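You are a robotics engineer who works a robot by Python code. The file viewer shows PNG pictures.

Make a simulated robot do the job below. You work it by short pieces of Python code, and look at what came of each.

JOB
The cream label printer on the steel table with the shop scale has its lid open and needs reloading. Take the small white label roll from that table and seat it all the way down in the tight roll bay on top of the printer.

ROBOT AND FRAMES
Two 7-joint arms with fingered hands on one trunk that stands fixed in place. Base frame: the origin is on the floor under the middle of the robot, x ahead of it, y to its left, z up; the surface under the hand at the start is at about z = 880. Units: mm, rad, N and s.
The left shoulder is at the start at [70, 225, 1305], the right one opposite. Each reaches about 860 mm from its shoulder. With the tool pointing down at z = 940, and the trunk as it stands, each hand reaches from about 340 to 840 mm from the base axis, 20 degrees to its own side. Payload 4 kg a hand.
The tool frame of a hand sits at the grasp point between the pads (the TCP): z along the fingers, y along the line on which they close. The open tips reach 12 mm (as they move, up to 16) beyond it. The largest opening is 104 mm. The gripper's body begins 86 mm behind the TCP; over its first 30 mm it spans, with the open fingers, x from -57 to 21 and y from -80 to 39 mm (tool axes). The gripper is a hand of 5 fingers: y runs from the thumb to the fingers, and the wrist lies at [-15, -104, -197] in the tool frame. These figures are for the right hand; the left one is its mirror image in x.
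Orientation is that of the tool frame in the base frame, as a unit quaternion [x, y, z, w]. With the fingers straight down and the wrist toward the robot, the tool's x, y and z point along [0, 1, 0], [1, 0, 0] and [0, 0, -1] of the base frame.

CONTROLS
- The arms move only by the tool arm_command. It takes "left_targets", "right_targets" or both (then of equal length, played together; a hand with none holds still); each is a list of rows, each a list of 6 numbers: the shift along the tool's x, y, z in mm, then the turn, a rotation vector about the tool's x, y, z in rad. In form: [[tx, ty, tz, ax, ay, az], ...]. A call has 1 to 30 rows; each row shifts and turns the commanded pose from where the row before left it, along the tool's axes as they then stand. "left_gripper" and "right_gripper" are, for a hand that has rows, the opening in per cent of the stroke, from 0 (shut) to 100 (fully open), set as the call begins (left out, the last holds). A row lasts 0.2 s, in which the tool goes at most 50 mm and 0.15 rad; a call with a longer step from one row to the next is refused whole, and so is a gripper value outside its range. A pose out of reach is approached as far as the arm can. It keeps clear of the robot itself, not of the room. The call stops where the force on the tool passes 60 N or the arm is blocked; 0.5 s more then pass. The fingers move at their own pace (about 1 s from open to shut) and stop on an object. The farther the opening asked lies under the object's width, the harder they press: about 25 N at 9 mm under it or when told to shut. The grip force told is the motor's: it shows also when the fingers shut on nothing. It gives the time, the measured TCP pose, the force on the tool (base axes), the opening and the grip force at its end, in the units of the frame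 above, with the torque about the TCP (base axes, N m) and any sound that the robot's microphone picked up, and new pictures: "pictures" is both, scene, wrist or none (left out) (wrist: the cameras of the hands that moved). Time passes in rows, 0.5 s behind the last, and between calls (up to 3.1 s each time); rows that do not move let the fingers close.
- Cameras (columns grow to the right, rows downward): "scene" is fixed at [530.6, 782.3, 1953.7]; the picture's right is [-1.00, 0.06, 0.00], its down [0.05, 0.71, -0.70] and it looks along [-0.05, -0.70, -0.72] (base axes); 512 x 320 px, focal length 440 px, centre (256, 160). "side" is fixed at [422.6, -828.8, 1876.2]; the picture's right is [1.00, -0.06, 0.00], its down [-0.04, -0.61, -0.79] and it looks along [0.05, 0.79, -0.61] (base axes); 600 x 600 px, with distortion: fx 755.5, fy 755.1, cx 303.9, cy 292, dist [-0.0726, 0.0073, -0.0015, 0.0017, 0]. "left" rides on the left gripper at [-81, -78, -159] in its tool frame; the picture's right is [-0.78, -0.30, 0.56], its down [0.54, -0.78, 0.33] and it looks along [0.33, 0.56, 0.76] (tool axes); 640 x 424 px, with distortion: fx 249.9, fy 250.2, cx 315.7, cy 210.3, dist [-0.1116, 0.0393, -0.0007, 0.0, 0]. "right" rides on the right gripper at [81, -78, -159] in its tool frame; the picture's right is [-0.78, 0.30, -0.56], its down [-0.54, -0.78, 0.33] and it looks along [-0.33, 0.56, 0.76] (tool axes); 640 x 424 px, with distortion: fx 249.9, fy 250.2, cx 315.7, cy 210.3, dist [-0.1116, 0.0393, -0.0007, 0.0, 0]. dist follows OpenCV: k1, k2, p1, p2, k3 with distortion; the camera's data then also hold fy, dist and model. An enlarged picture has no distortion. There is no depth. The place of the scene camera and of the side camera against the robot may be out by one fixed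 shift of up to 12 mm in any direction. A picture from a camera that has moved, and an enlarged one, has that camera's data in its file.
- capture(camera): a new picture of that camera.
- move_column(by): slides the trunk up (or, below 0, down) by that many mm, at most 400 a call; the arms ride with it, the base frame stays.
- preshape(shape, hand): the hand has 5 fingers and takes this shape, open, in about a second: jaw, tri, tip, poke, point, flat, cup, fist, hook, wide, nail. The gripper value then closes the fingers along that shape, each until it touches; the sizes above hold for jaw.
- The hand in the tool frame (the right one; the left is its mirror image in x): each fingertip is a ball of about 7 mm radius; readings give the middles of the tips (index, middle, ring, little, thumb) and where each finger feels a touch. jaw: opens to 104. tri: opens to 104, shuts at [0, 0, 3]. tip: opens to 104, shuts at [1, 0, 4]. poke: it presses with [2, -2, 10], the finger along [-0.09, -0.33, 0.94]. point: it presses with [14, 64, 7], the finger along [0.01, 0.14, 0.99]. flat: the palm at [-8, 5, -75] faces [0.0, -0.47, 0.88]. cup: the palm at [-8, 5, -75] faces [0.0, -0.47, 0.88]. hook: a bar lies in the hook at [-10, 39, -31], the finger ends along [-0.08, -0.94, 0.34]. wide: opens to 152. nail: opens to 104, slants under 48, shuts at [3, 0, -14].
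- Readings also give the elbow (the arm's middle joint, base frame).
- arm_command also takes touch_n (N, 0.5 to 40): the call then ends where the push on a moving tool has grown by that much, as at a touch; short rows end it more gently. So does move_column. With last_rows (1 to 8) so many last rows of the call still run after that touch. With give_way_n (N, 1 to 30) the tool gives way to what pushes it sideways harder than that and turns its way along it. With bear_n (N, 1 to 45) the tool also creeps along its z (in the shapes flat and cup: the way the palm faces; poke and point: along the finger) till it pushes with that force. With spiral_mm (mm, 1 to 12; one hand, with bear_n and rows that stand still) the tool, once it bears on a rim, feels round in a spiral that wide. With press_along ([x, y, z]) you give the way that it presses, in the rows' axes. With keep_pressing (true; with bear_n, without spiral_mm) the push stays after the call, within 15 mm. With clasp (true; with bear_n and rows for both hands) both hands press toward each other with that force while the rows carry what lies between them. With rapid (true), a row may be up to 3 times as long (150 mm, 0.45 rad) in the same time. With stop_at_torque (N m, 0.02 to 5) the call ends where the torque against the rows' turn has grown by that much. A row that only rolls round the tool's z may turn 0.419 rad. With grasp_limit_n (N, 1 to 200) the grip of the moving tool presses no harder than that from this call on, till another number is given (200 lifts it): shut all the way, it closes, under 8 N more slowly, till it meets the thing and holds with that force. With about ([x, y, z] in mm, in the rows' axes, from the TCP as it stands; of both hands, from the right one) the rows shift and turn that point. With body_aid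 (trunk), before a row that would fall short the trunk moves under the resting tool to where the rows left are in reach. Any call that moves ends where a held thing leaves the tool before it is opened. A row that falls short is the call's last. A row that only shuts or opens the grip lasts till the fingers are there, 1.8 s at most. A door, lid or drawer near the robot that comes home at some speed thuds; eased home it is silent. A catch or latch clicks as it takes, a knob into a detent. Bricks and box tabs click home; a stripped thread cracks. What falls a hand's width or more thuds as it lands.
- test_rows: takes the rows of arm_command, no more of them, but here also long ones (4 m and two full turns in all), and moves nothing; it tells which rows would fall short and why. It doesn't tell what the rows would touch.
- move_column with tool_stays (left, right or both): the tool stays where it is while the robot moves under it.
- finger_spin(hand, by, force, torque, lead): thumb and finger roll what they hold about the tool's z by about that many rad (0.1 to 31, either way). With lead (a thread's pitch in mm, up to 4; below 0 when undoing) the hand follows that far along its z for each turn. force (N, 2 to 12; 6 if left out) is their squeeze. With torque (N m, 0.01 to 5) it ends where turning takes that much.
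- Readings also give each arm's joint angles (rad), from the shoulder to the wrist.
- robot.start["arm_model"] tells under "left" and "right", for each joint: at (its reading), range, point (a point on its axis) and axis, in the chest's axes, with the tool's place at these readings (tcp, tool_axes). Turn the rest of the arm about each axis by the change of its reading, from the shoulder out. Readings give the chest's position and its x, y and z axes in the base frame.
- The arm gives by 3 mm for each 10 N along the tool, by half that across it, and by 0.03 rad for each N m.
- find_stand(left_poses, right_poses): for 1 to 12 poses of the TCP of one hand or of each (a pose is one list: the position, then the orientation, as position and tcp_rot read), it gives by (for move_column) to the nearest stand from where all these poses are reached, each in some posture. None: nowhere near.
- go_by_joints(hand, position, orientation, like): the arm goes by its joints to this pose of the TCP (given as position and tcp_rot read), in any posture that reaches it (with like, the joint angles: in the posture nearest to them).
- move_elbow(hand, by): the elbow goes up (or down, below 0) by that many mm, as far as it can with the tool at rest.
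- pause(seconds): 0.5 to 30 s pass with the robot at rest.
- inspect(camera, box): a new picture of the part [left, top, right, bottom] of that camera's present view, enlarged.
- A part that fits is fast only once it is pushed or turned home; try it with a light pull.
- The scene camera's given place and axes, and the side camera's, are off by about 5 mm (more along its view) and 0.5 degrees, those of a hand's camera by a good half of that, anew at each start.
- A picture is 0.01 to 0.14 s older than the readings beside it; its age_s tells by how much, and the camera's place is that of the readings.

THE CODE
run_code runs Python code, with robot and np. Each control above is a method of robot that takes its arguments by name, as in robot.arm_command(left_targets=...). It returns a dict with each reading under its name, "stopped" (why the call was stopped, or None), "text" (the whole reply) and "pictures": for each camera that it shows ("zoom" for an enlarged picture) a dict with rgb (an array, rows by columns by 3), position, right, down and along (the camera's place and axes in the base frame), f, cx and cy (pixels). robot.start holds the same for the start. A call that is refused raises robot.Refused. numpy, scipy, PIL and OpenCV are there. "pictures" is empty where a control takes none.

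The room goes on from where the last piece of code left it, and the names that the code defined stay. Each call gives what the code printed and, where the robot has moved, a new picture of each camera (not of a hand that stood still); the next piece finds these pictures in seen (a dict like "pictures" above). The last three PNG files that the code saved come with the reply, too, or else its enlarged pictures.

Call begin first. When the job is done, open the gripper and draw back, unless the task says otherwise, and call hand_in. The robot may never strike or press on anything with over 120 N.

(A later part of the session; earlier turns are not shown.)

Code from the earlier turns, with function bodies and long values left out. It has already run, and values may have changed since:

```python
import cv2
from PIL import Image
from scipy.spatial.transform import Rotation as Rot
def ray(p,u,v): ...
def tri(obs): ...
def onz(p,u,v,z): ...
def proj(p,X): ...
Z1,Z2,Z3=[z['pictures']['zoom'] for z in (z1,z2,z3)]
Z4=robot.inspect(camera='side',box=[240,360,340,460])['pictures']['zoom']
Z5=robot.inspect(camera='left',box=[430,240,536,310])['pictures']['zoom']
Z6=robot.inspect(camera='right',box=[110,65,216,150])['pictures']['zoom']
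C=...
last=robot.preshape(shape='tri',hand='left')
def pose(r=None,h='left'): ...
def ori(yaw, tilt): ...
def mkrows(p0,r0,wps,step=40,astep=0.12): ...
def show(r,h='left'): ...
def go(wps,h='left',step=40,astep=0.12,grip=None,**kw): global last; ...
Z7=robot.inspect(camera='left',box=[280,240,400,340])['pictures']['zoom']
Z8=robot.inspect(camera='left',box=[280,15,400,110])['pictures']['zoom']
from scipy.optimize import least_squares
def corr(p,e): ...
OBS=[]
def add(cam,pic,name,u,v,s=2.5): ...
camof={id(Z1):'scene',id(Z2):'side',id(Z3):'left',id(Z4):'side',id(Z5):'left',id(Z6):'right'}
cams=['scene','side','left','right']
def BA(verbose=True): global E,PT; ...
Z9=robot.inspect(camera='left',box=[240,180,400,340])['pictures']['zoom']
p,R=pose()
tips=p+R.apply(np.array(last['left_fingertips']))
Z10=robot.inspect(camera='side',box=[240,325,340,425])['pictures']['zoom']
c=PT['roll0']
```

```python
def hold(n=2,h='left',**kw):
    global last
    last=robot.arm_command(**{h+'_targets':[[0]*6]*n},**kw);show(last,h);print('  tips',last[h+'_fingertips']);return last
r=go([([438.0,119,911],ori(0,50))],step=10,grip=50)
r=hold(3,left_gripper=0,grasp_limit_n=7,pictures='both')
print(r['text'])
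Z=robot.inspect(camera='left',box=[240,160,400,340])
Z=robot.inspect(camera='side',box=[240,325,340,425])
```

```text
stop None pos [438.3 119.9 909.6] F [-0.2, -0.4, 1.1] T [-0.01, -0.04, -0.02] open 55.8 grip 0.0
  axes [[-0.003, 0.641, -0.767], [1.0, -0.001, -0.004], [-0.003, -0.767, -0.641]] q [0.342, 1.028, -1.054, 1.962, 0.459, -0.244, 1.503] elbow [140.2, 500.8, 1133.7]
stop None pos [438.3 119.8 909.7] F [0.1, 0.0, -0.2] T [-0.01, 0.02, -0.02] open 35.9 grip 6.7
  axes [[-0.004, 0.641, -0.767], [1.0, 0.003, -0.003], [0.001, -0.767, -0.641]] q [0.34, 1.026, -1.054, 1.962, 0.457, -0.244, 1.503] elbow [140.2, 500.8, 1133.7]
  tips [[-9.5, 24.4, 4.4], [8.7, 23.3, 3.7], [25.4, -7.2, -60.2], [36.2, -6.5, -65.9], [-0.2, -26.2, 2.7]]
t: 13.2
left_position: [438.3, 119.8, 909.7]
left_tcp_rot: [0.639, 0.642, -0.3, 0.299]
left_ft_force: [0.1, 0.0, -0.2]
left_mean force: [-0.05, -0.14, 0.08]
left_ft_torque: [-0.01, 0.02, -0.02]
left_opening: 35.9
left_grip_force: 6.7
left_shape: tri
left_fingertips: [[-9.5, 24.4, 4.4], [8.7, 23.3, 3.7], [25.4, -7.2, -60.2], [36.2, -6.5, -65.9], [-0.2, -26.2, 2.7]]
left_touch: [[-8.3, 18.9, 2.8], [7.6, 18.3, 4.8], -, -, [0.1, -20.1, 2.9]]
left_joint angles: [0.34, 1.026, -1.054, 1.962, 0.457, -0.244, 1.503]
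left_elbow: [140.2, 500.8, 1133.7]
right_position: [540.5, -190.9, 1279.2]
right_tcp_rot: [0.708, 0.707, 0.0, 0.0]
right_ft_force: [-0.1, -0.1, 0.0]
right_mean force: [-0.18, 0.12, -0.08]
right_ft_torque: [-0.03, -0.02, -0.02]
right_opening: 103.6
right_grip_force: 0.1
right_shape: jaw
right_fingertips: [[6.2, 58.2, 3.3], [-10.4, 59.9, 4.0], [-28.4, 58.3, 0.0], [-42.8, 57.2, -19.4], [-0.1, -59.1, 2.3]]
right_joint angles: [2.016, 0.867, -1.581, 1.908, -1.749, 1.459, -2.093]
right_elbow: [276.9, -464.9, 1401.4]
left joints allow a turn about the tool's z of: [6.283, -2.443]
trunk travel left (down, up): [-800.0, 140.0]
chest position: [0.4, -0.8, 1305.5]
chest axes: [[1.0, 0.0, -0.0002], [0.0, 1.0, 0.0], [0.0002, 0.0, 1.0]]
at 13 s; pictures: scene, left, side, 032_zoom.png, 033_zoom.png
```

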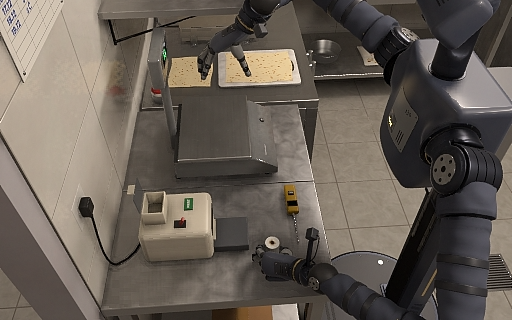

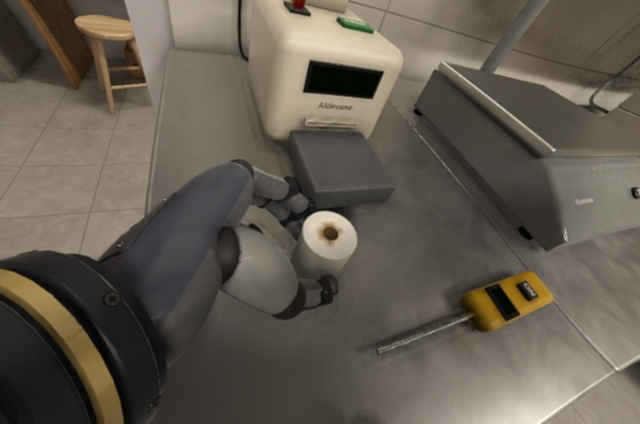

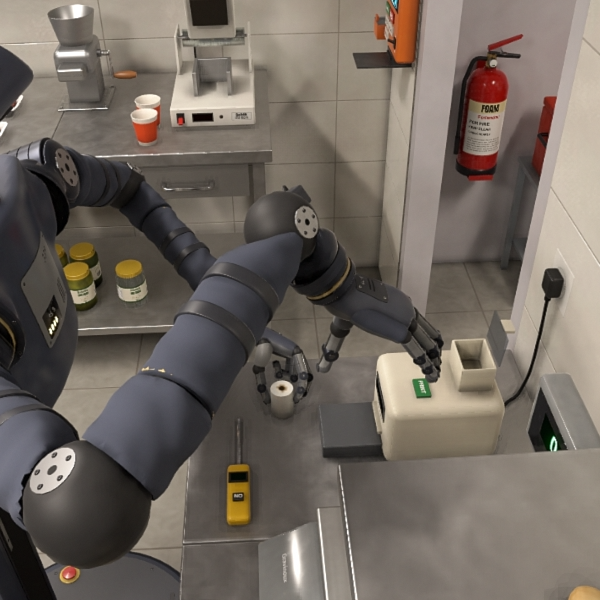

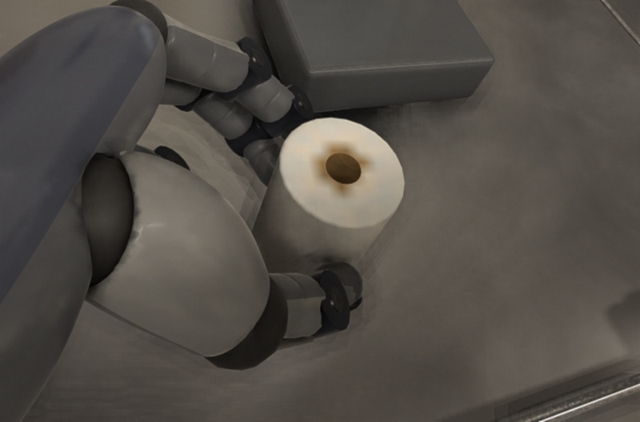

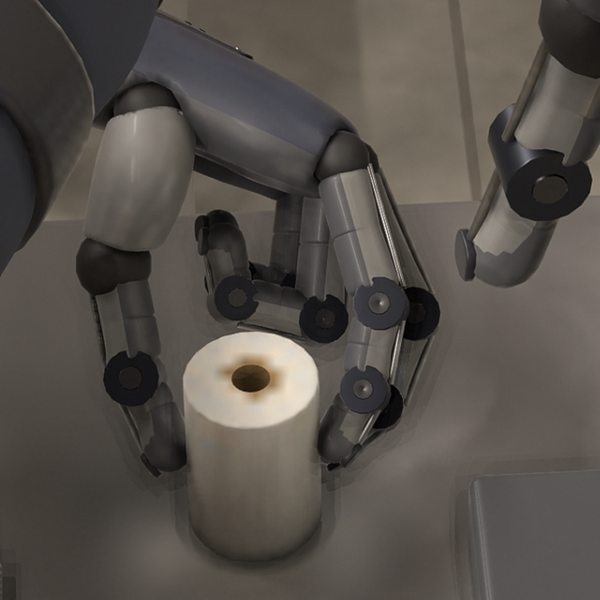

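```python
r=hold(1,grasp_limit_n=10)
r=go([([438,120,935],ori(0,50))],step=8)
print(r['left_touch'])
r=go([([435,150,990],ori(0,50)),([430,160,980],ori(-15,-40))],step=20,astep=0.1,pictures='both')
print(r['left_touch'],r['left_fingertips'])
Za=robot.inspect(camera='left',box=[240,160,400,340])['pictures']['zoom']
Zb=robot.inspect(camera='scene',box=[230,200,330,280])['pictures']['zoom']
```

```text
stop None pos [438.4 119.8 910. ] F [0.5, 0.8, 0.6] T [0.03, -0.01, -0.07] open 33.5 grip 9.5
  axes [[-0.003, 0.641, -0.767], [1.0, -0.001, -0.004], [-0.003, -0.767, -0.641]] q [0.342, 1.028, -1.054, 1.962, 0.457, -0.244, 1.503] elbow [142.9, 499.6, 1137.7]
  tips [[-8.2, 24.4, 4.2], [8.9, 23.4, 4.7], [24.7, -5.3, -65.1], [36.8, -6.1, -70.3], [-0.2, -26.2, 2.7]]
stop None pos [437.9 118.8 934.6] F [-0.1, 0.3, -0.7] T [0.0, 0.02, 0.0] open 34.0 grip 9.3
  axes [[0.004, 0.643, -0.766], [1.0, -0.001, 0.004], [0.001, -0.766, -0.643]] q [0.347, 1.063, -1.025, 2.035, 0.469, -0.291, 1.518] elbow [140.5, 506.8, 1145.4]
[[-7.3, 18.7, 2.3], [9.0, 18.2, 5.5], None, None, [0.5, -20.9, 2.4]]
stop None pos [429.3 160.2 981.8] F [0.3, -0.3, -0.2] T [0.05, 0.0, 0.01] open 33.2 grip 9.8
  axes [[0.199, 0.74, 0.643], [0.966, -0.259, -0.002], [0.165, 0.621, -0.766]] q [0.939, 0.571, -1.553, 2.234, 0.086, -2.012, 0.901] elbow [302.5, 386.0, 1133.5]
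[[-7.2, 18.4, 2.8], [8.9, 18.0, 5.1], None, None, [-0.5, -19.1, 3.2]] [[-9.5, 24.3, 3.8], [8.9, 23.4, 4.7], [25.0, -4.6, -64.2], [37.5, -5.5, -70.9], [-0.7, -25.8, 2.9]]
at 20 s; pictures: scene, left, side, 038_zoom.png, 039_zoom.png
```

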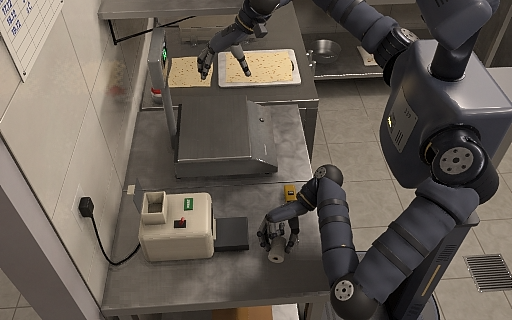

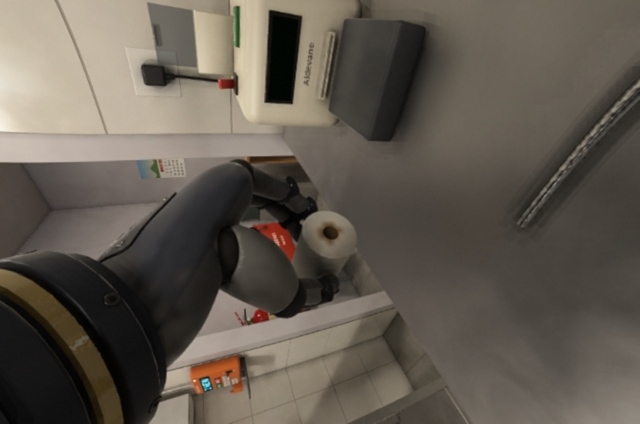

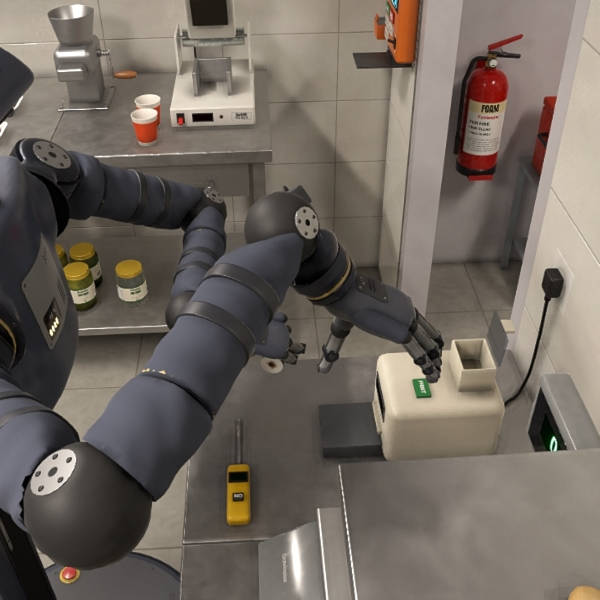

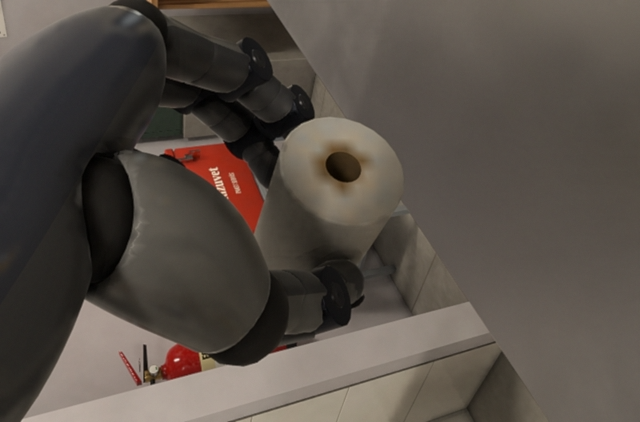

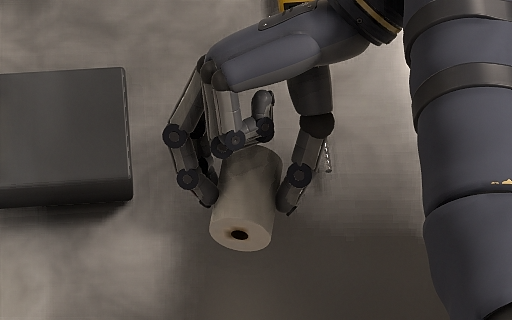

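```python
r=go([([430,160,920],ori(-15,-40))],step=15)
r=go([([430,160,897],ori(-15,-40))],step=1.5,touch_n=2,pictures='both')
print(r['left_touch'])
Za=robot.inspect(camera='left',box=[240,160,400,340])['pictures']['zoom']
Zb=robot.inspect(camera='scene',box=[230,210,330,290])['pictures']['zoom']
```

```text
stop None pos [430.7 160.4 919.3] F [-0.3, 0.7, -0.8] T [0.02, 0.02, 0.03] open 31.5 grip 9.9
  axes [[0.198, 0.739, 0.643], [0.966, -0.258, -0.001], [0.165, 0.622, -0.766]] q [0.859, 0.564, -1.639, 2.096, -0.017, -1.881, 0.969] elbow [287.9, 385.5, 1117.5]
stop stopped in row 9 (left hand): the force on the tool changed by as much as was asked; the commanded pose now lies on the row's line, as far along as the tool got pos [431.3 160.2 909.9] F [0.1, -0.6, 3.9] T [0.04, -0.03, -0.02] open 32.2 grip 10.5
  axes [[0.199, 0.741, 0.641], [0.966, -0.26, 0.001], [0.168, 0.619, -0.767]] q [0.845, 0.56, -1.646, 2.072, -0.035, -1.861, 0.977] elbow [285.0, 384.2, 1111.9]
[[-8.1, 19.1, 4.3], [5.5, 17.8, 8.9], None, None, [-1.4, -18.9, 4.0]]
at 23 s; pictures: scene, left, side, 043_zoom.png, 044_zoom.png
```

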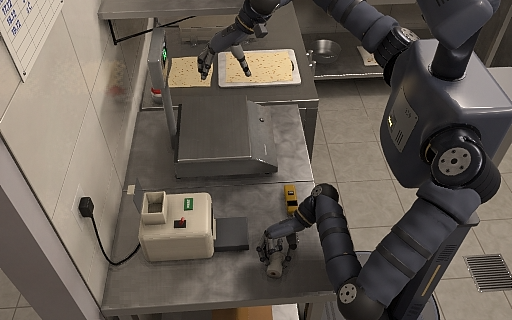

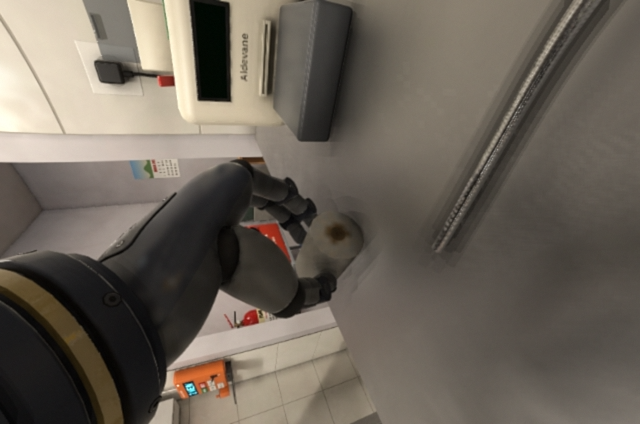

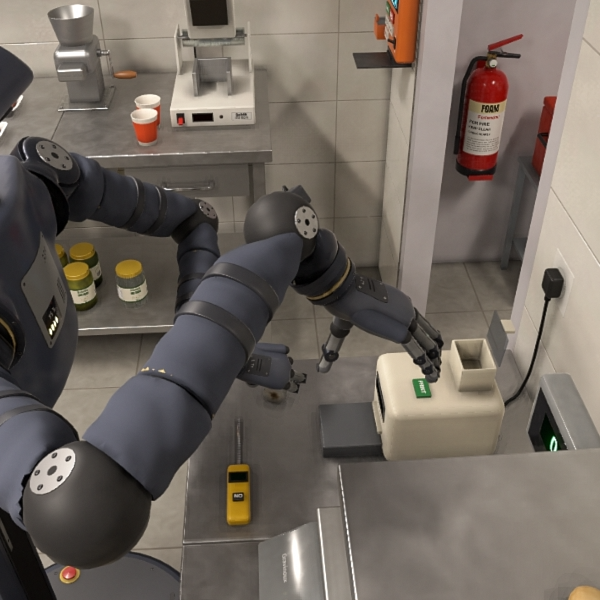

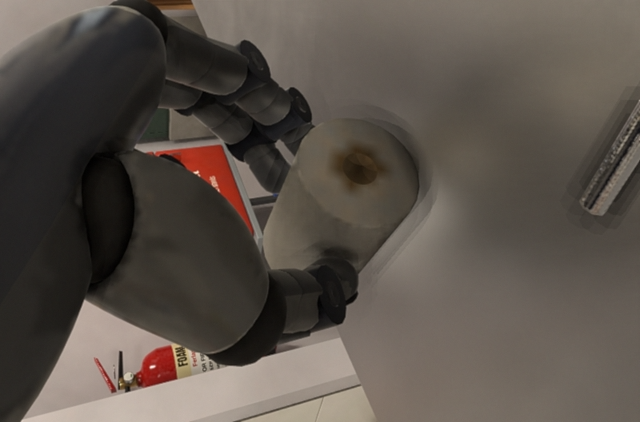

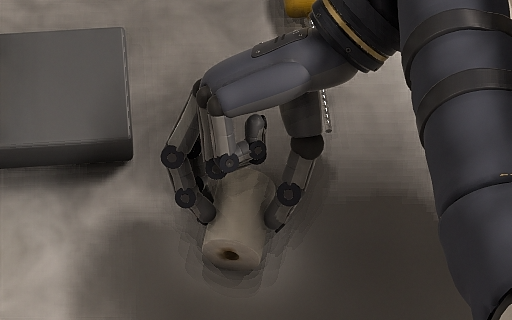

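```python
r=hold(2,grasp_limit_n=3)
r=hold(4,left_gripper=44,pictures='both')
print(r['left_touch'])
Za=robot.inspect(camera='left',box=[240,160,400,340])['pictures']['zoom']
last=robot.pause(seconds=2)
Za2=robot.inspect(camera='left',box=[240,160,400,340])['pictures']['zoom']
Zb=robot.inspect(camera='scene',box=[230,210,330,290])['pictures']['zoom']
```

```text
stop None pos [430.3 159.7 909.9] F [1.1, 0.7, 3.0] T [0.04, -0.06, -0.02] open 35.1 grip 3.6
  axes [[0.197, 0.74, 0.643], [0.966, -0.259, 0.003], [0.169, 0.62, -0.766]] q [0.843, 0.56, -1.648, 2.073, -0.038, -1.862, 0.979] elbow [286.8, 383.5, 1110.0]
  tips [[-9.7, 23.8, 3.7], [9.4, 22.2, 3.3], [24.5, -5.4, -64.3], [38.0, -5.3, -69.3], [-0.5, -25.0, 1.2]]
stop None pos [431.1 159.8 907.7] F [-0.4, 0.7, -0.9] T [-0.01, 0.03, 0.03] open 44.7 grip 0.1
  axes [[0.199, 0.741, 0.641], [0.966, -0.26, 0.001], [0.168, 0.619, -0.767]] q [0.841, 0.56, -1.648, 2.07, -0.038, -1.861, 0.979] elbow [284.6, 384.3, 1108.5]
  tips [[-9.6, 29.7, 3.8], [8.3, 29.9, 4.0], [24.9, -7.0, -55.6], [36.1, -8.0, -62.2], [0.5, -29.5, 2.7]]
Traceback (most recent call last):
  File "code14", line 4, in <module>
    print(r['left_touch'])
          ~^^^^^^^^^^^^^^
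KeyError: 'left_touch'
at 26 s; pictures: scene, left, side
```

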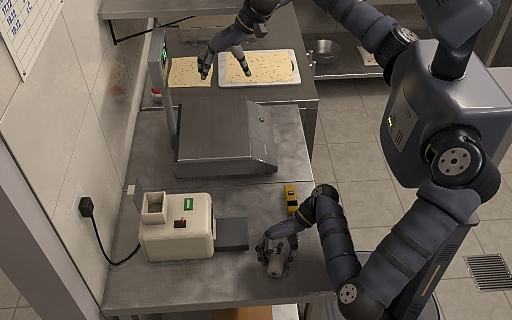

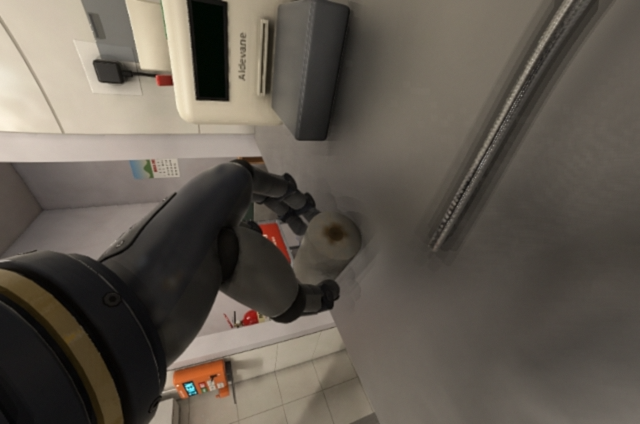

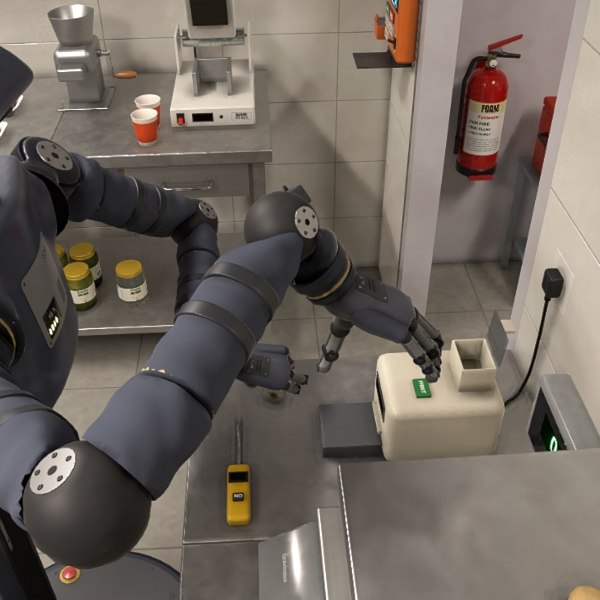

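```python
r=hold(3,left_gripper=62)
Za=robot.inspect(camera='left',box=[240,160,400,340])['pictures']['zoom']
last=robot.pause(seconds=3)
Za2=robot.inspect(camera='left',box=[240,160,400,340])['pictures']['zoom']
Zb=robot.inspect(camera='scene',box=[230,210,330,290])['pictures']['zoom']
print(last.get('left_touch'))
```

```text
stop None pos [431.1 159.8 907.7] F [-0.1, 0.6, 0.1] T [0.0, 0.01, -0.04] open 66.7 grip 0.0
  axes [[0.199, 0.741, 0.641], [0.966, -0.26, 0.001], [0.168, 0.619, -0.767]] q [0.841, 0.56, -1.648, 2.07, -0.038, -1.861, 0.979] elbow [284.6, 384.3, 1108.5]
  tips [[-9.7, 39.3, 4.5], [8.1, 38.7, 4.0], [24.9, -7.0, -55.6], [36.1, -8.0, -62.2], [0.5, -40.5, 4.4]]
None
at 30 s; pictures: scene, left, side, 050_zoom.png, 052_zoom.png, 053_zoom.png
```

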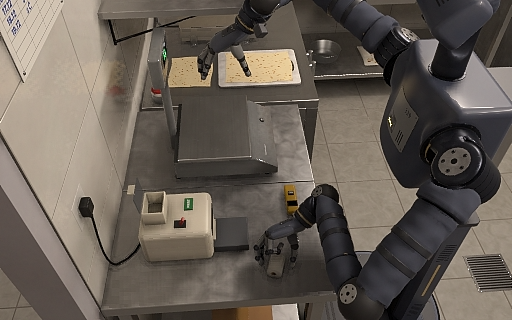

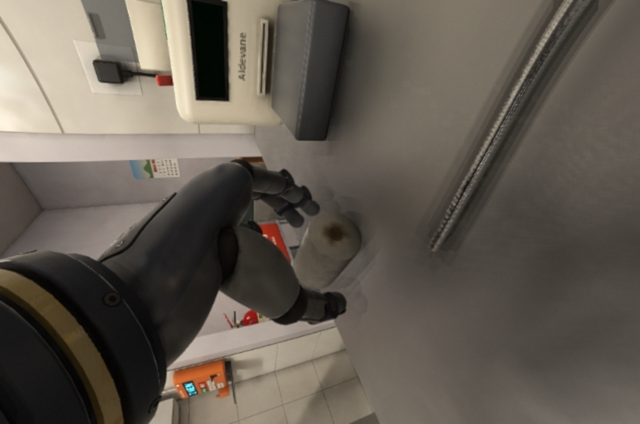

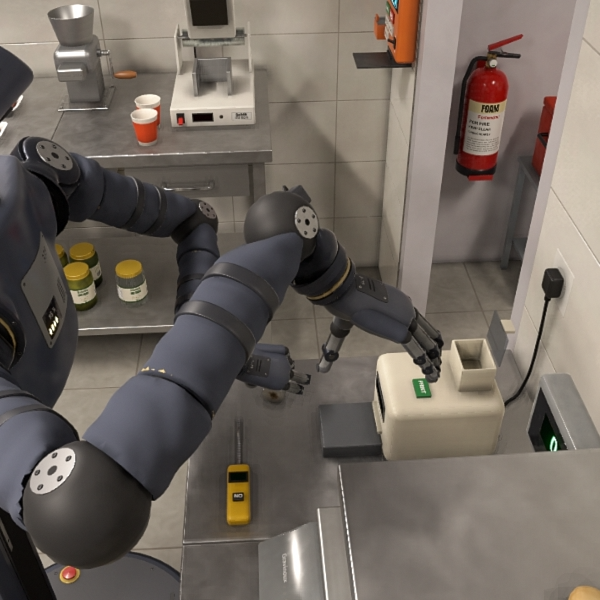

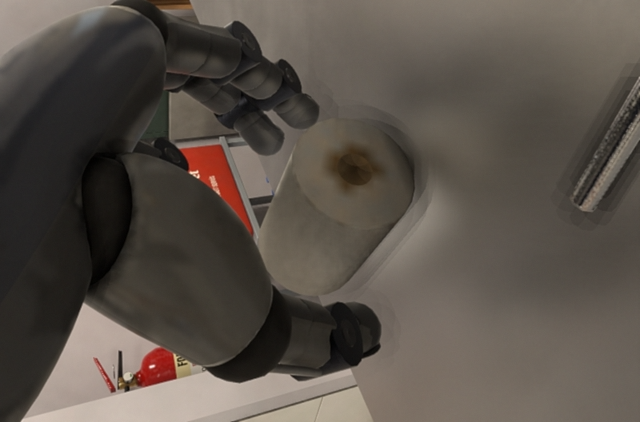

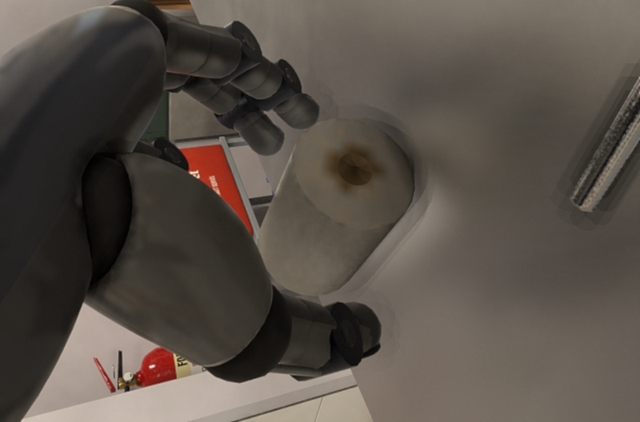

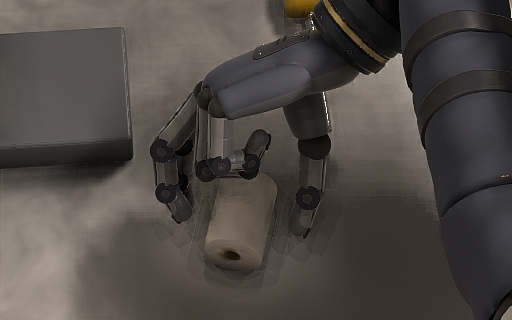

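```python
r=go([([431,160,950],ori(-15,-40))],step=10)
r=go([([431,160,1000],ori(-30,-35)),([431,160,990],ori(-103,-35))],step=25,astep=0.12,grip=90,pictures='both')
p,R=pose();tips=p+R.apply(np.array(last['left_fingertips']))
print(proj(corr(r['pictures']['left'],E['left']),[431,160,900]))
uv=proj(corr(r['pictures']['left'],E['left']),[431,160,900])[0]
Za=robot.inspect(camera='left',box=[int(uv[0]-60),int(uv[1]-45),int(uv[0]+60),int(uv[1]+45)])['pictures']['zoom']
Zb=robot.inspect(camera='scene',box=[235,235,320,290])['pictures']['zoom']
Zc=robot.inspect(camera='side',box=[230,335,330,435])['pictures']['zoom']
```

```text
stop None pos [430.4 161.3 951.5] F [0.0, -1.0, -1.1] T [-0.08, 0.01, -0.02] open 66.7 grip 0.0
  axes [[0.199, 0.741, 0.641], [0.966, -0.26, 0.001], [0.168, 0.619, -0.767]] q [0.885, 0.572, -1.585, 2.171, 0.017, -1.946, 0.922] elbow [294.0, 386.8, 1124.4]
stop None pos [430.6 160.1 989.5] F [0.7, 0.2, 0.3] T [-0.01, -0.01, 0.02] open 94.6 grip 0.1
  axes [[0.797, -0.185, 0.575], [-0.224, -0.975, -0.004], [0.562, -0.125, -0.818]] q [1.663, 1.157, -2.215, 2.206, 1.337, -0.251, -0.972] elbow [216.5, 520.7, 1306.3]
[[404.21 240.81]]
at 35 s; pictures: scene, left, side, 057_zoom.png, 058_zoom.png, 059_zoom.png
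```

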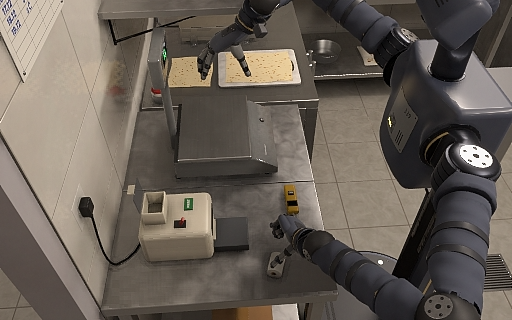

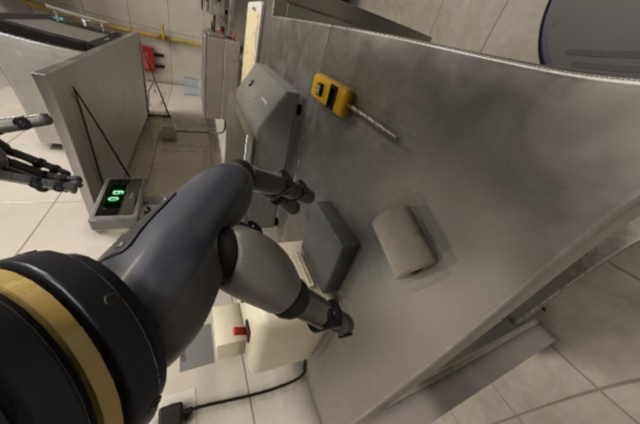

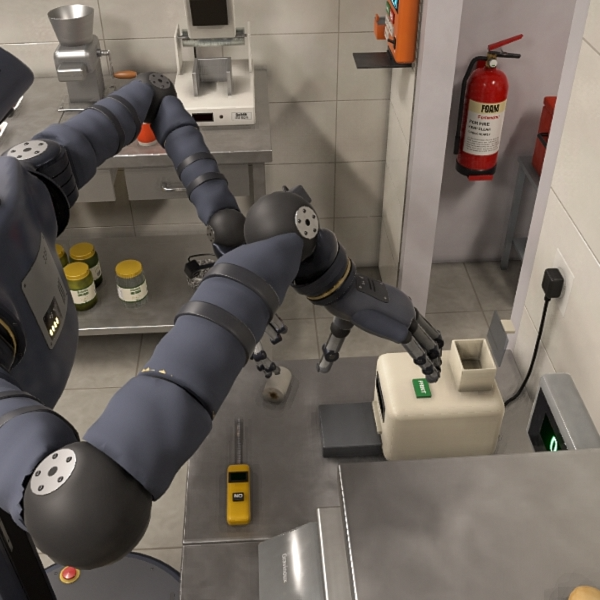

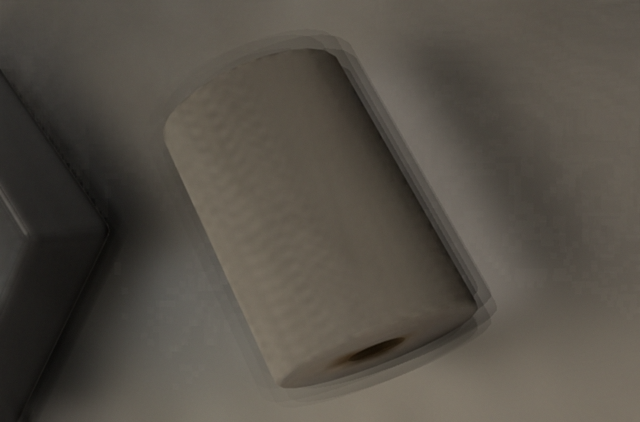

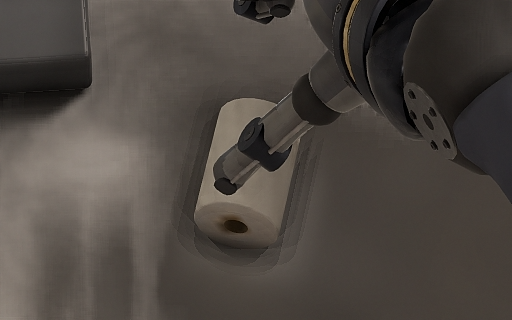

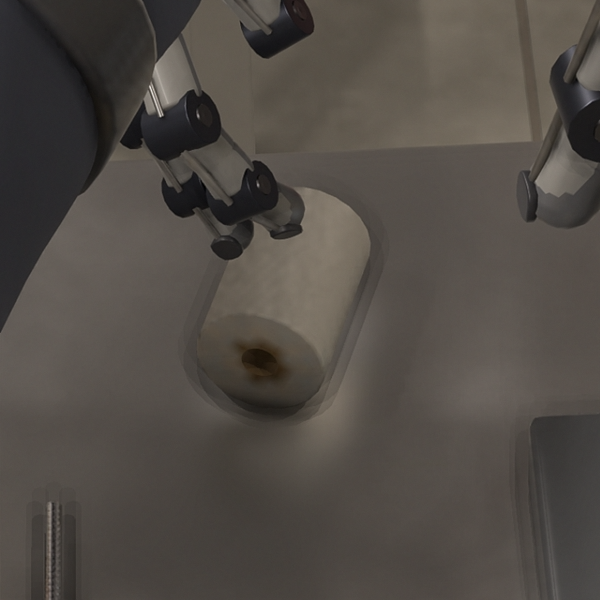

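```python
add('left',Za,'endL',376,349,2);add('scene',Zb,'endL',235,226,1.5)
add('side',Zc,'endR',259,360,2);add('left',Za2,'endR',354,168,3)
BA()
def cyl(a,b,rad=20,n=48):
    a,b=np.array(a,float),np.array(b,float);u=(b-a)/np.linalg.norm(b-a);v=np.cross(u,[0,0,1.]);v/=np.linalg.norm(v);w=np.cross(v,u)
    t=np.linspace(0,2*np.pi,n+1)[:,None];ring=rad*(np.cos(t)*v+np.sin(t)*w)
    return [a+ring,b+ring]
def overlay(pic,cam,lines,fn,col=(0,255,0),gain=1.6):
    im=np.clip(pic['rgb'].astype(float)*gain,0,255).astype(np.uint8).copy();q=corr(pic,E[cam])
    for L in lines:
        uv=proj(q,np.array(L,float))
        cv2.polylines(im,[np.round(uv*16).astype(np.int32)],False,col,1,cv2.LINE_AA,4)
    Image.fromarray(im).save(fn)
a,b=PT['endL'],PT['endR'];print(a,b,np.linalg.norm(a-b),np.degrees(np.arctan2(*(b-a)[1::-1])))
for pic,cam,fn in ((Za,'left','o1.png'),(Zb,'scene','o2.png'),(Zc,'side','o3.png')): overlay(pic,cam,cyl(a,b),fn)
```

```text
scene [ 1.2   0.52 -3.42] [-0.09  0.23  0.22]
side [-3.83 -5.16  5.48] [-0.17 -0.09  0.3 ]
left [ 1.25  1.82 -1.61] [-0.18  0.01  0.34]
right [ 1.13 -0.28  0.95] [0.02 0.11 0.07]
endL [439.4  189.25 902.18] [1.68 1.42 2.5 ]
endR [421.45 135.43 901.6 ] [1.03 1.52 1.48]
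farL [ 771.98   85.57 1058.16] [1.87 1.08 1.36]
farR [ 772.29   13.54 1058.13] [1.9  1.02 1.34]
lidBL [ 774.85   86.47 1062.35] [1.98 1.1  1.4 ]
lidBR [ 775.16   12.4  1062.5 ] [1.95 1.06 1.39]
lidTL [ 780.04   85.91 1118.08] [2.28 1.68 2.02]
lidTR [ 780.6    12.5  1119.14] [2.11 1.16 1.78]
nearL [ 717.1    85.61 1058.55] [1.64 0.97 1.21]
nearR [ 717.42   13.68 1058.25] [1.62 0.94 1.19]
roll0 [437.65 116.04 937.43] [0.8  0.95 0.92]
rms 0.5245916393681588 max 2.3426250221578044
[439.4  189.25 902.18] [421.45 135.43 901.6 ] 56.73741718096702 -108.44577095403973
at 35 s; pictures: o1.png, o2.png, o3.png
```

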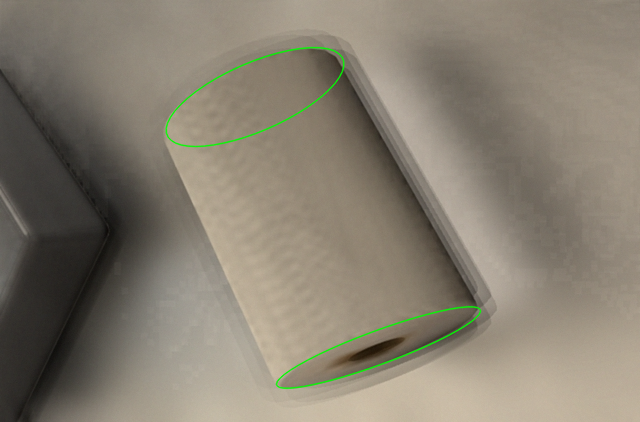

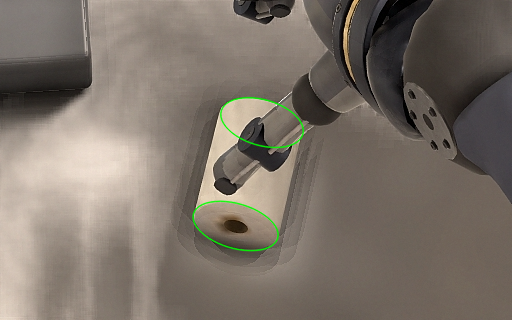

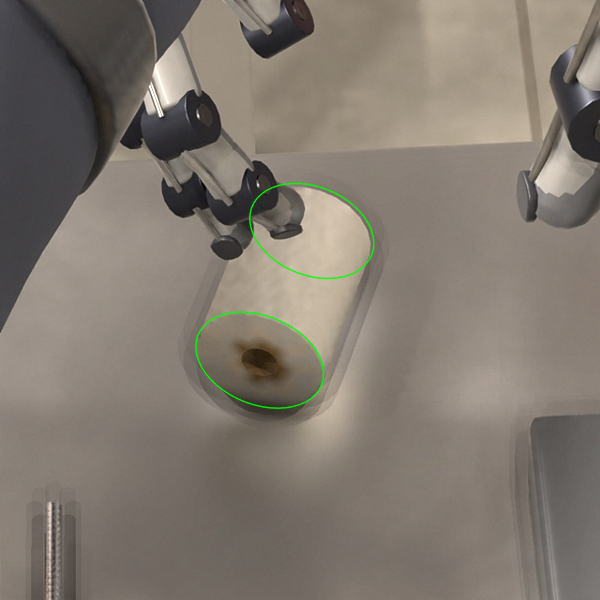

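```python
last=robot.preshape(shape='tip',hand='left')
cR=(a+b)/2;cR[2]=901.5
Rg=ori(-108.4,-35)
pg=cR+[0,0,11]-Rg.apply([0,0,3.3])
r=go([(pg+[0,0,40],Rg)],step=15,grip=78)
print(r['left_fingertips'])
r=go([(pg,Rg)],step=6,touch_n=3,pictures='both')
print(pg,r['left_fingertips'])
p,R=pose();tips=p+R.apply(np.array(last['left_fingertips']));print(tips)
Za=robot.inspect(camera='left',box=[240,160,400,340])['pictures']['zoom']
Zb=robot.inspect(camera='scene',box=[235,235,320,290])['pictures']['zoom']
Zc=robot.inspect(camera='side',box=[230,335,330,435])['pictures']['zoom']
```

```text
stop None pos [428.5 162.8 955.2] F [0.1, 0.0, -0.1] T [0.02, -0.02, 0.03] open 88.2 grip 0.1
  axes [[0.78, -0.261, 0.568], [-0.316, -0.949, -0.003], [0.54, -0.177, -0.823]] q [1.567, 1.126, -2.199, 2.108, 1.763, -0.229, -1.504] elbow [224.9, 515.7, 1292.3]
[[-1.1, 45.8, 6.5], [8.8, -2.5, -46.9], [24.9, -7.1, -55.2], [36.1, -8.0, -62.2], [0.3, -47.3, 3.3]]
stop None pos [429.2 161.5 916.2] F [0.7, 0.9, 0.3] T [0.01, -0.02, 0.01] open 88.6 grip 2.6
  axes [[0.778, -0.258, 0.574], [-0.315, -0.949, 0.0], [0.544, -0.181, -0.819]] q [1.365, 1.098, -2.091, 2.023, 1.787, -0.19, -1.618] elbow [230.0, 512.2, 1260.6]
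[428.63 162.94 915.2 ] [[-0.1, 46.4, 5.7], [7.9, -2.7, -52.5], [24.7, -6.0, -60.5], [35.8, -6.2, -65.8], [0.2, -44.2, 3.8]]
[[417.63 116.45 911.48]
 [407.61 171.51 963.74]
 [417.36 171.76 979.93]
 [423.17 170.04 990.63]
 [445.33 202.72 913.2 ]]
at 39 s; pictures: scene, left, side, 064_zoom.png, 065_zoom.png, 066_zoom.png
```

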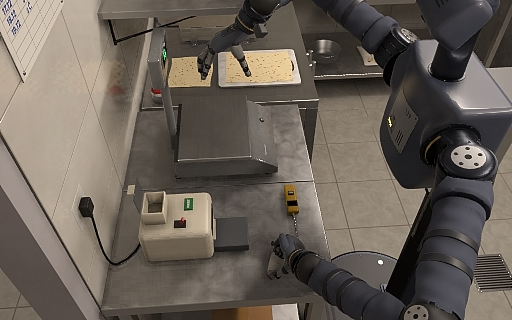

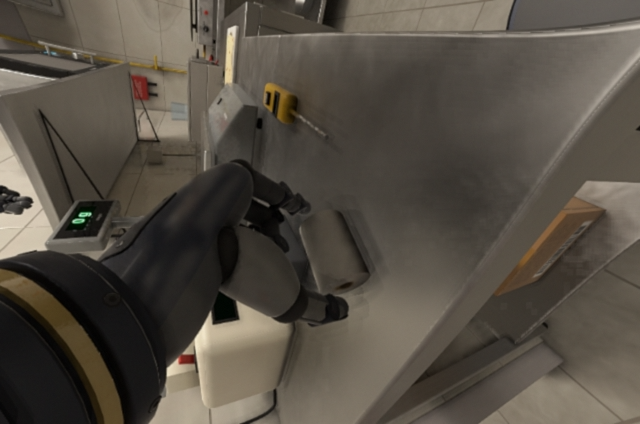

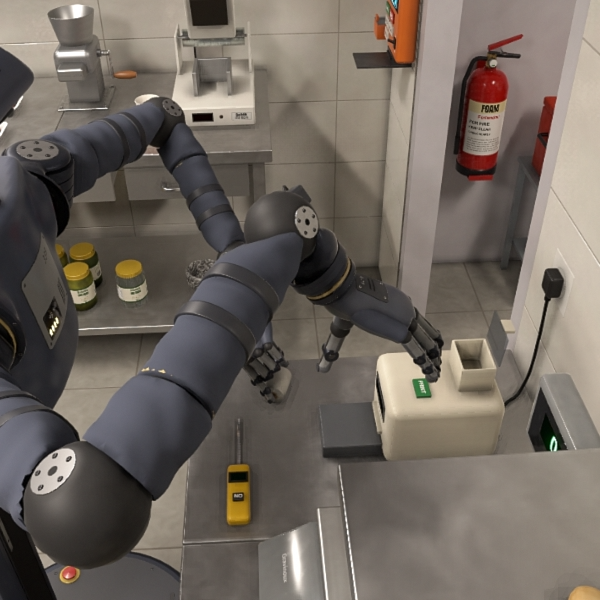

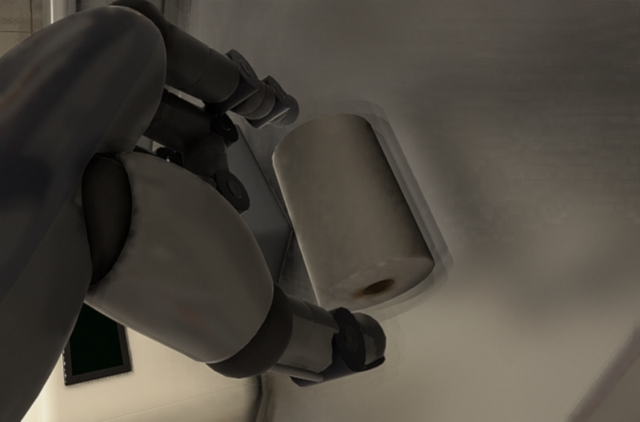

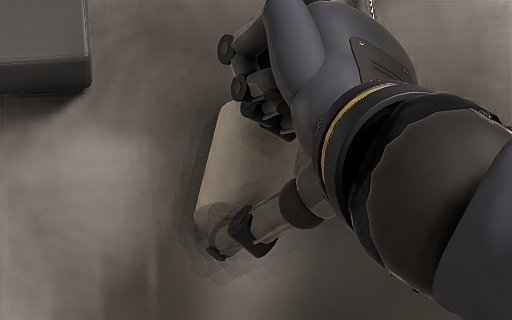

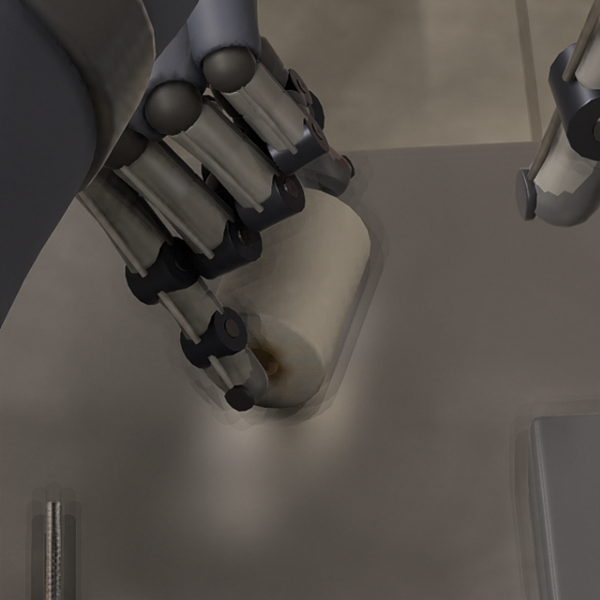

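```python
print(last.get('left_touch'))
r=hold(3,left_gripper=0,grasp_limit_n=7,pictures='both')
print(r.get('left_touch'))
p,R=pose();tips=p+R.apply(np.array(last['left_fingertips']));print(tips)
Za=robot.inspect(camera='left',box=[240,160,400,340])['pictures']['zoom']
Zb=robot.inspect(camera='scene',box=[235,235,320,290])['pictures']['zoom']
Zc=robot.inspect(camera='side',box=[230,335,330,435])['pictures']['zoom']
```

```text
None
stop None pos [429.  161.3 916.5] F [-0.3, -0.4, 0.2] T [-0.04, 0.01, -0.05] open 67.7 grip 7.1
  axes [[0.778, -0.258, 0.574], [-0.315, -0.949, 0.0], [0.544, -0.181, -0.819]] q [1.367, 1.096, -2.093, 2.025, 1.785, -0.188, -1.616] elbow [230.0, 512.2, 1260.6]
  tips [[0.0, 46.8, 5.7], [7.5, -3.3, -55.6], [24.8, -6.9, -64.4], [36.0, -6.6, -69.0], [-1.0, -22.5, 2.1]]
[[-2.1, 39.9, -5.0], None, None, None, [-0.1, -16.5, 2.3]]
[[417.38 115.85 911.84]
 [405.6  172.54 966.35]
 [415.39 173.09 983.48]
 [421.5  170.75 993.67]
 [436.44 182.54 914.2 ]]
at 46 s; pictures: scene, left, side, 069_zoom.png, 070_zoom.png, 071_zoom.png
```

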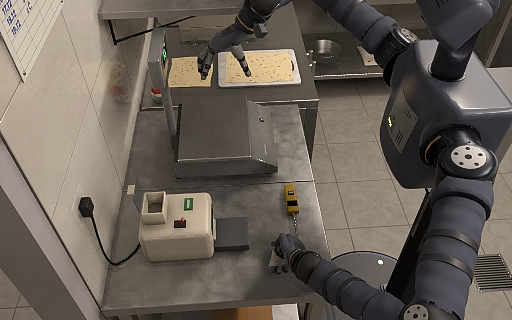

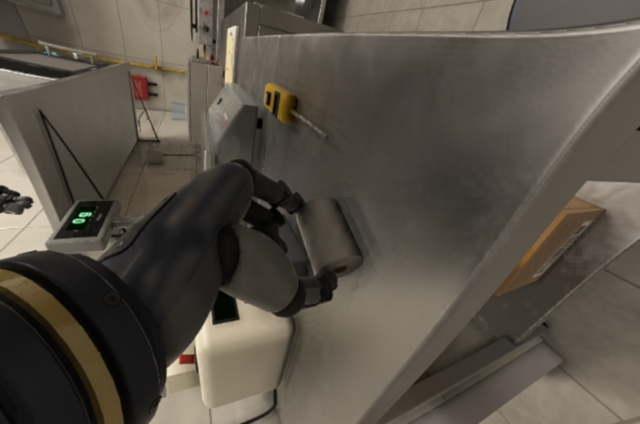

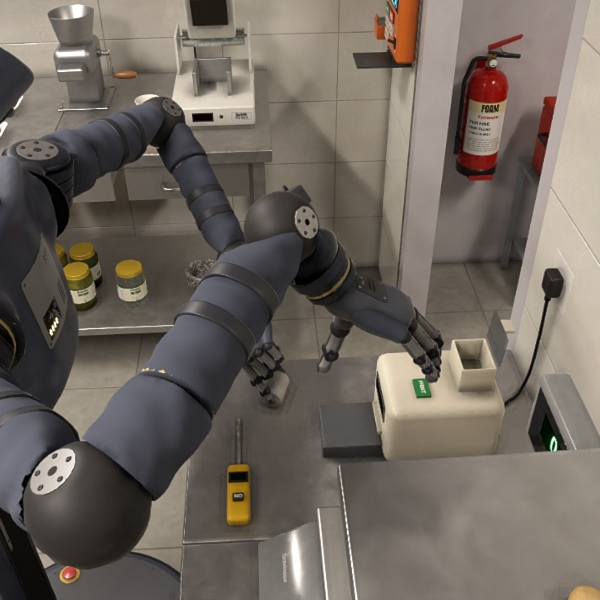

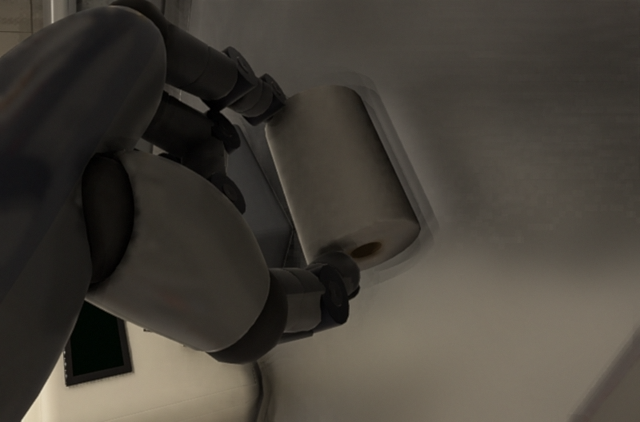

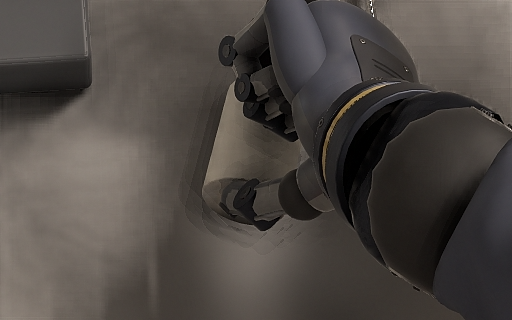

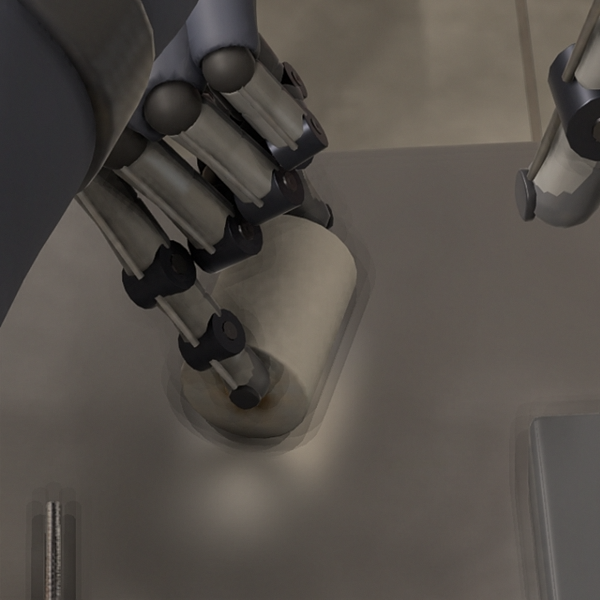

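```python
for nm,o in (('littlePIP',[(corr(Zb,E['scene']),226,48),(corr(Zc,E['side']),317,135)]),('ringPIP',[(corr(Zb,E['scene']),238,88),(corr(Zc,E['side']),292,193)])):
    X,e=tri(o);print(nm,R.inv().apply(X-p),e)
r=hold(5,left_gripper=100,grasp_limit_n=10)
print(r.get('left_touch'))
Za=robot.inspect(camera='left',box=[240,160,400,340])['pictures']['zoom']
```

```text
littlePIP [ 51.33  10.71 -44.47] [0.2, 0.2]
ringPIP [ 29.61   8.87 -27.02] [1.2, 1.2]
stop None pos [429.1 161.2 916.5] F [-0.6, 0.3, -0.6] T [0.02, 0.03, -0.02] open 101.4 grip 0.1
  axes [[0.778, -0.258, 0.574], [-0.315, -0.949, 0.0], [0.544, -0.181, -0.819]] q [1.367, 1.096, -2.093, 2.025, 1.785, -0.188, -1.616] elbow [230.0, 512.2, 1260.6]
  tips [[-0.4, 57.1, 2.4], [8.5, -3.9, -46.9], [24.8, -7.2, -54.8], [36.6, -7.6, -62.1], [0.7, -59.8, 1.5]]
None
at 48 s; pictures: scene, left, side, 074_zoom.png
```

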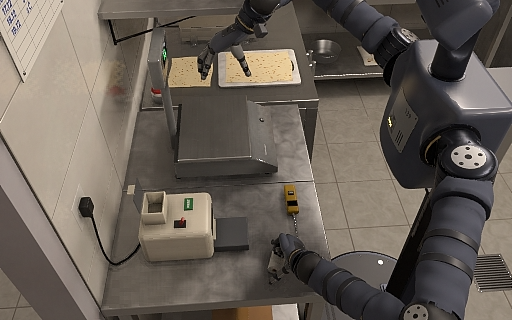

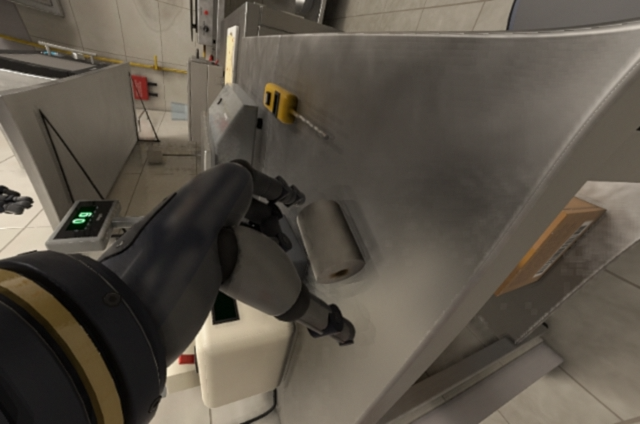

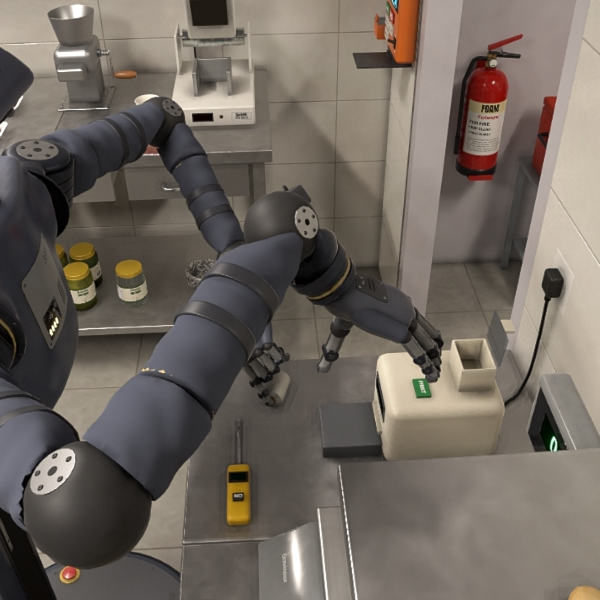

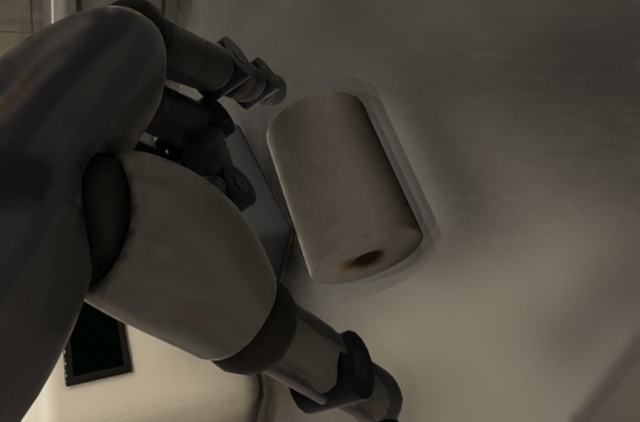

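```python
r=go([(pg+[-15,0,75],ori(-108.4,-30))],step=12)
last=robot.preshape(shape='tri',hand='left')
r=hold(4,left_gripper=75,pictures='both')
uv=proj(corr(r['pictures']['left'],E['left']),[427,153,900])[0]
Za=robot.inspect(camera='left',box=[int(uv[0]-60),int(uv[1]-45),int(uv[0]+60),int(uv[1]+45)])['pictures']['zoom']
Zb=robot.inspect(camera='scene',box=[235,235,320,290])['pictures']['zoom']
Zc=robot.inspect(camera='side',box=[230,335,330,435])['pictures']['zoom']
```

```text
stop None pos [414.1 163.9 990.4] F [-0.6, -0.8, -0.1] T [-0.04, -0.03, 0.01] open 101.4 grip 0.0
  axes [[0.819, -0.269, 0.507], [-0.314, -0.949, 0.005], [0.48, -0.163, -0.862]] q [1.585, 1.185, -2.107, 2.175, 1.744, -0.386, -1.395] elbow [214.3, 523.2, 1301.1]
stop None pos [412.9 163.7 989.6] F [0.2, -0.6, 0.3] T [0.02, -0.01, 0.01] open 78.6 grip 0.1
  axes [[0.819, -0.269, 0.507], [-0.314, -0.949, 0.005], [0.48, -0.163, -0.862]] q [1.583, 1.187, -2.107, 2.176, 1.742, -0.386, -1.395] elbow [210.0, 525.7, 1300.6]
  tips [[-8.1, 46.1, 4.0], [9.4, 45.8, 5.0], [24.8, -7.2, -54.8], [36.6, -7.6, -62.1], [0.9, -48.1, 2.5]]
at 53 s; pictures: scene, left, side, 079_zoom.png, 080_zoom.png, 081_zoom.png
```

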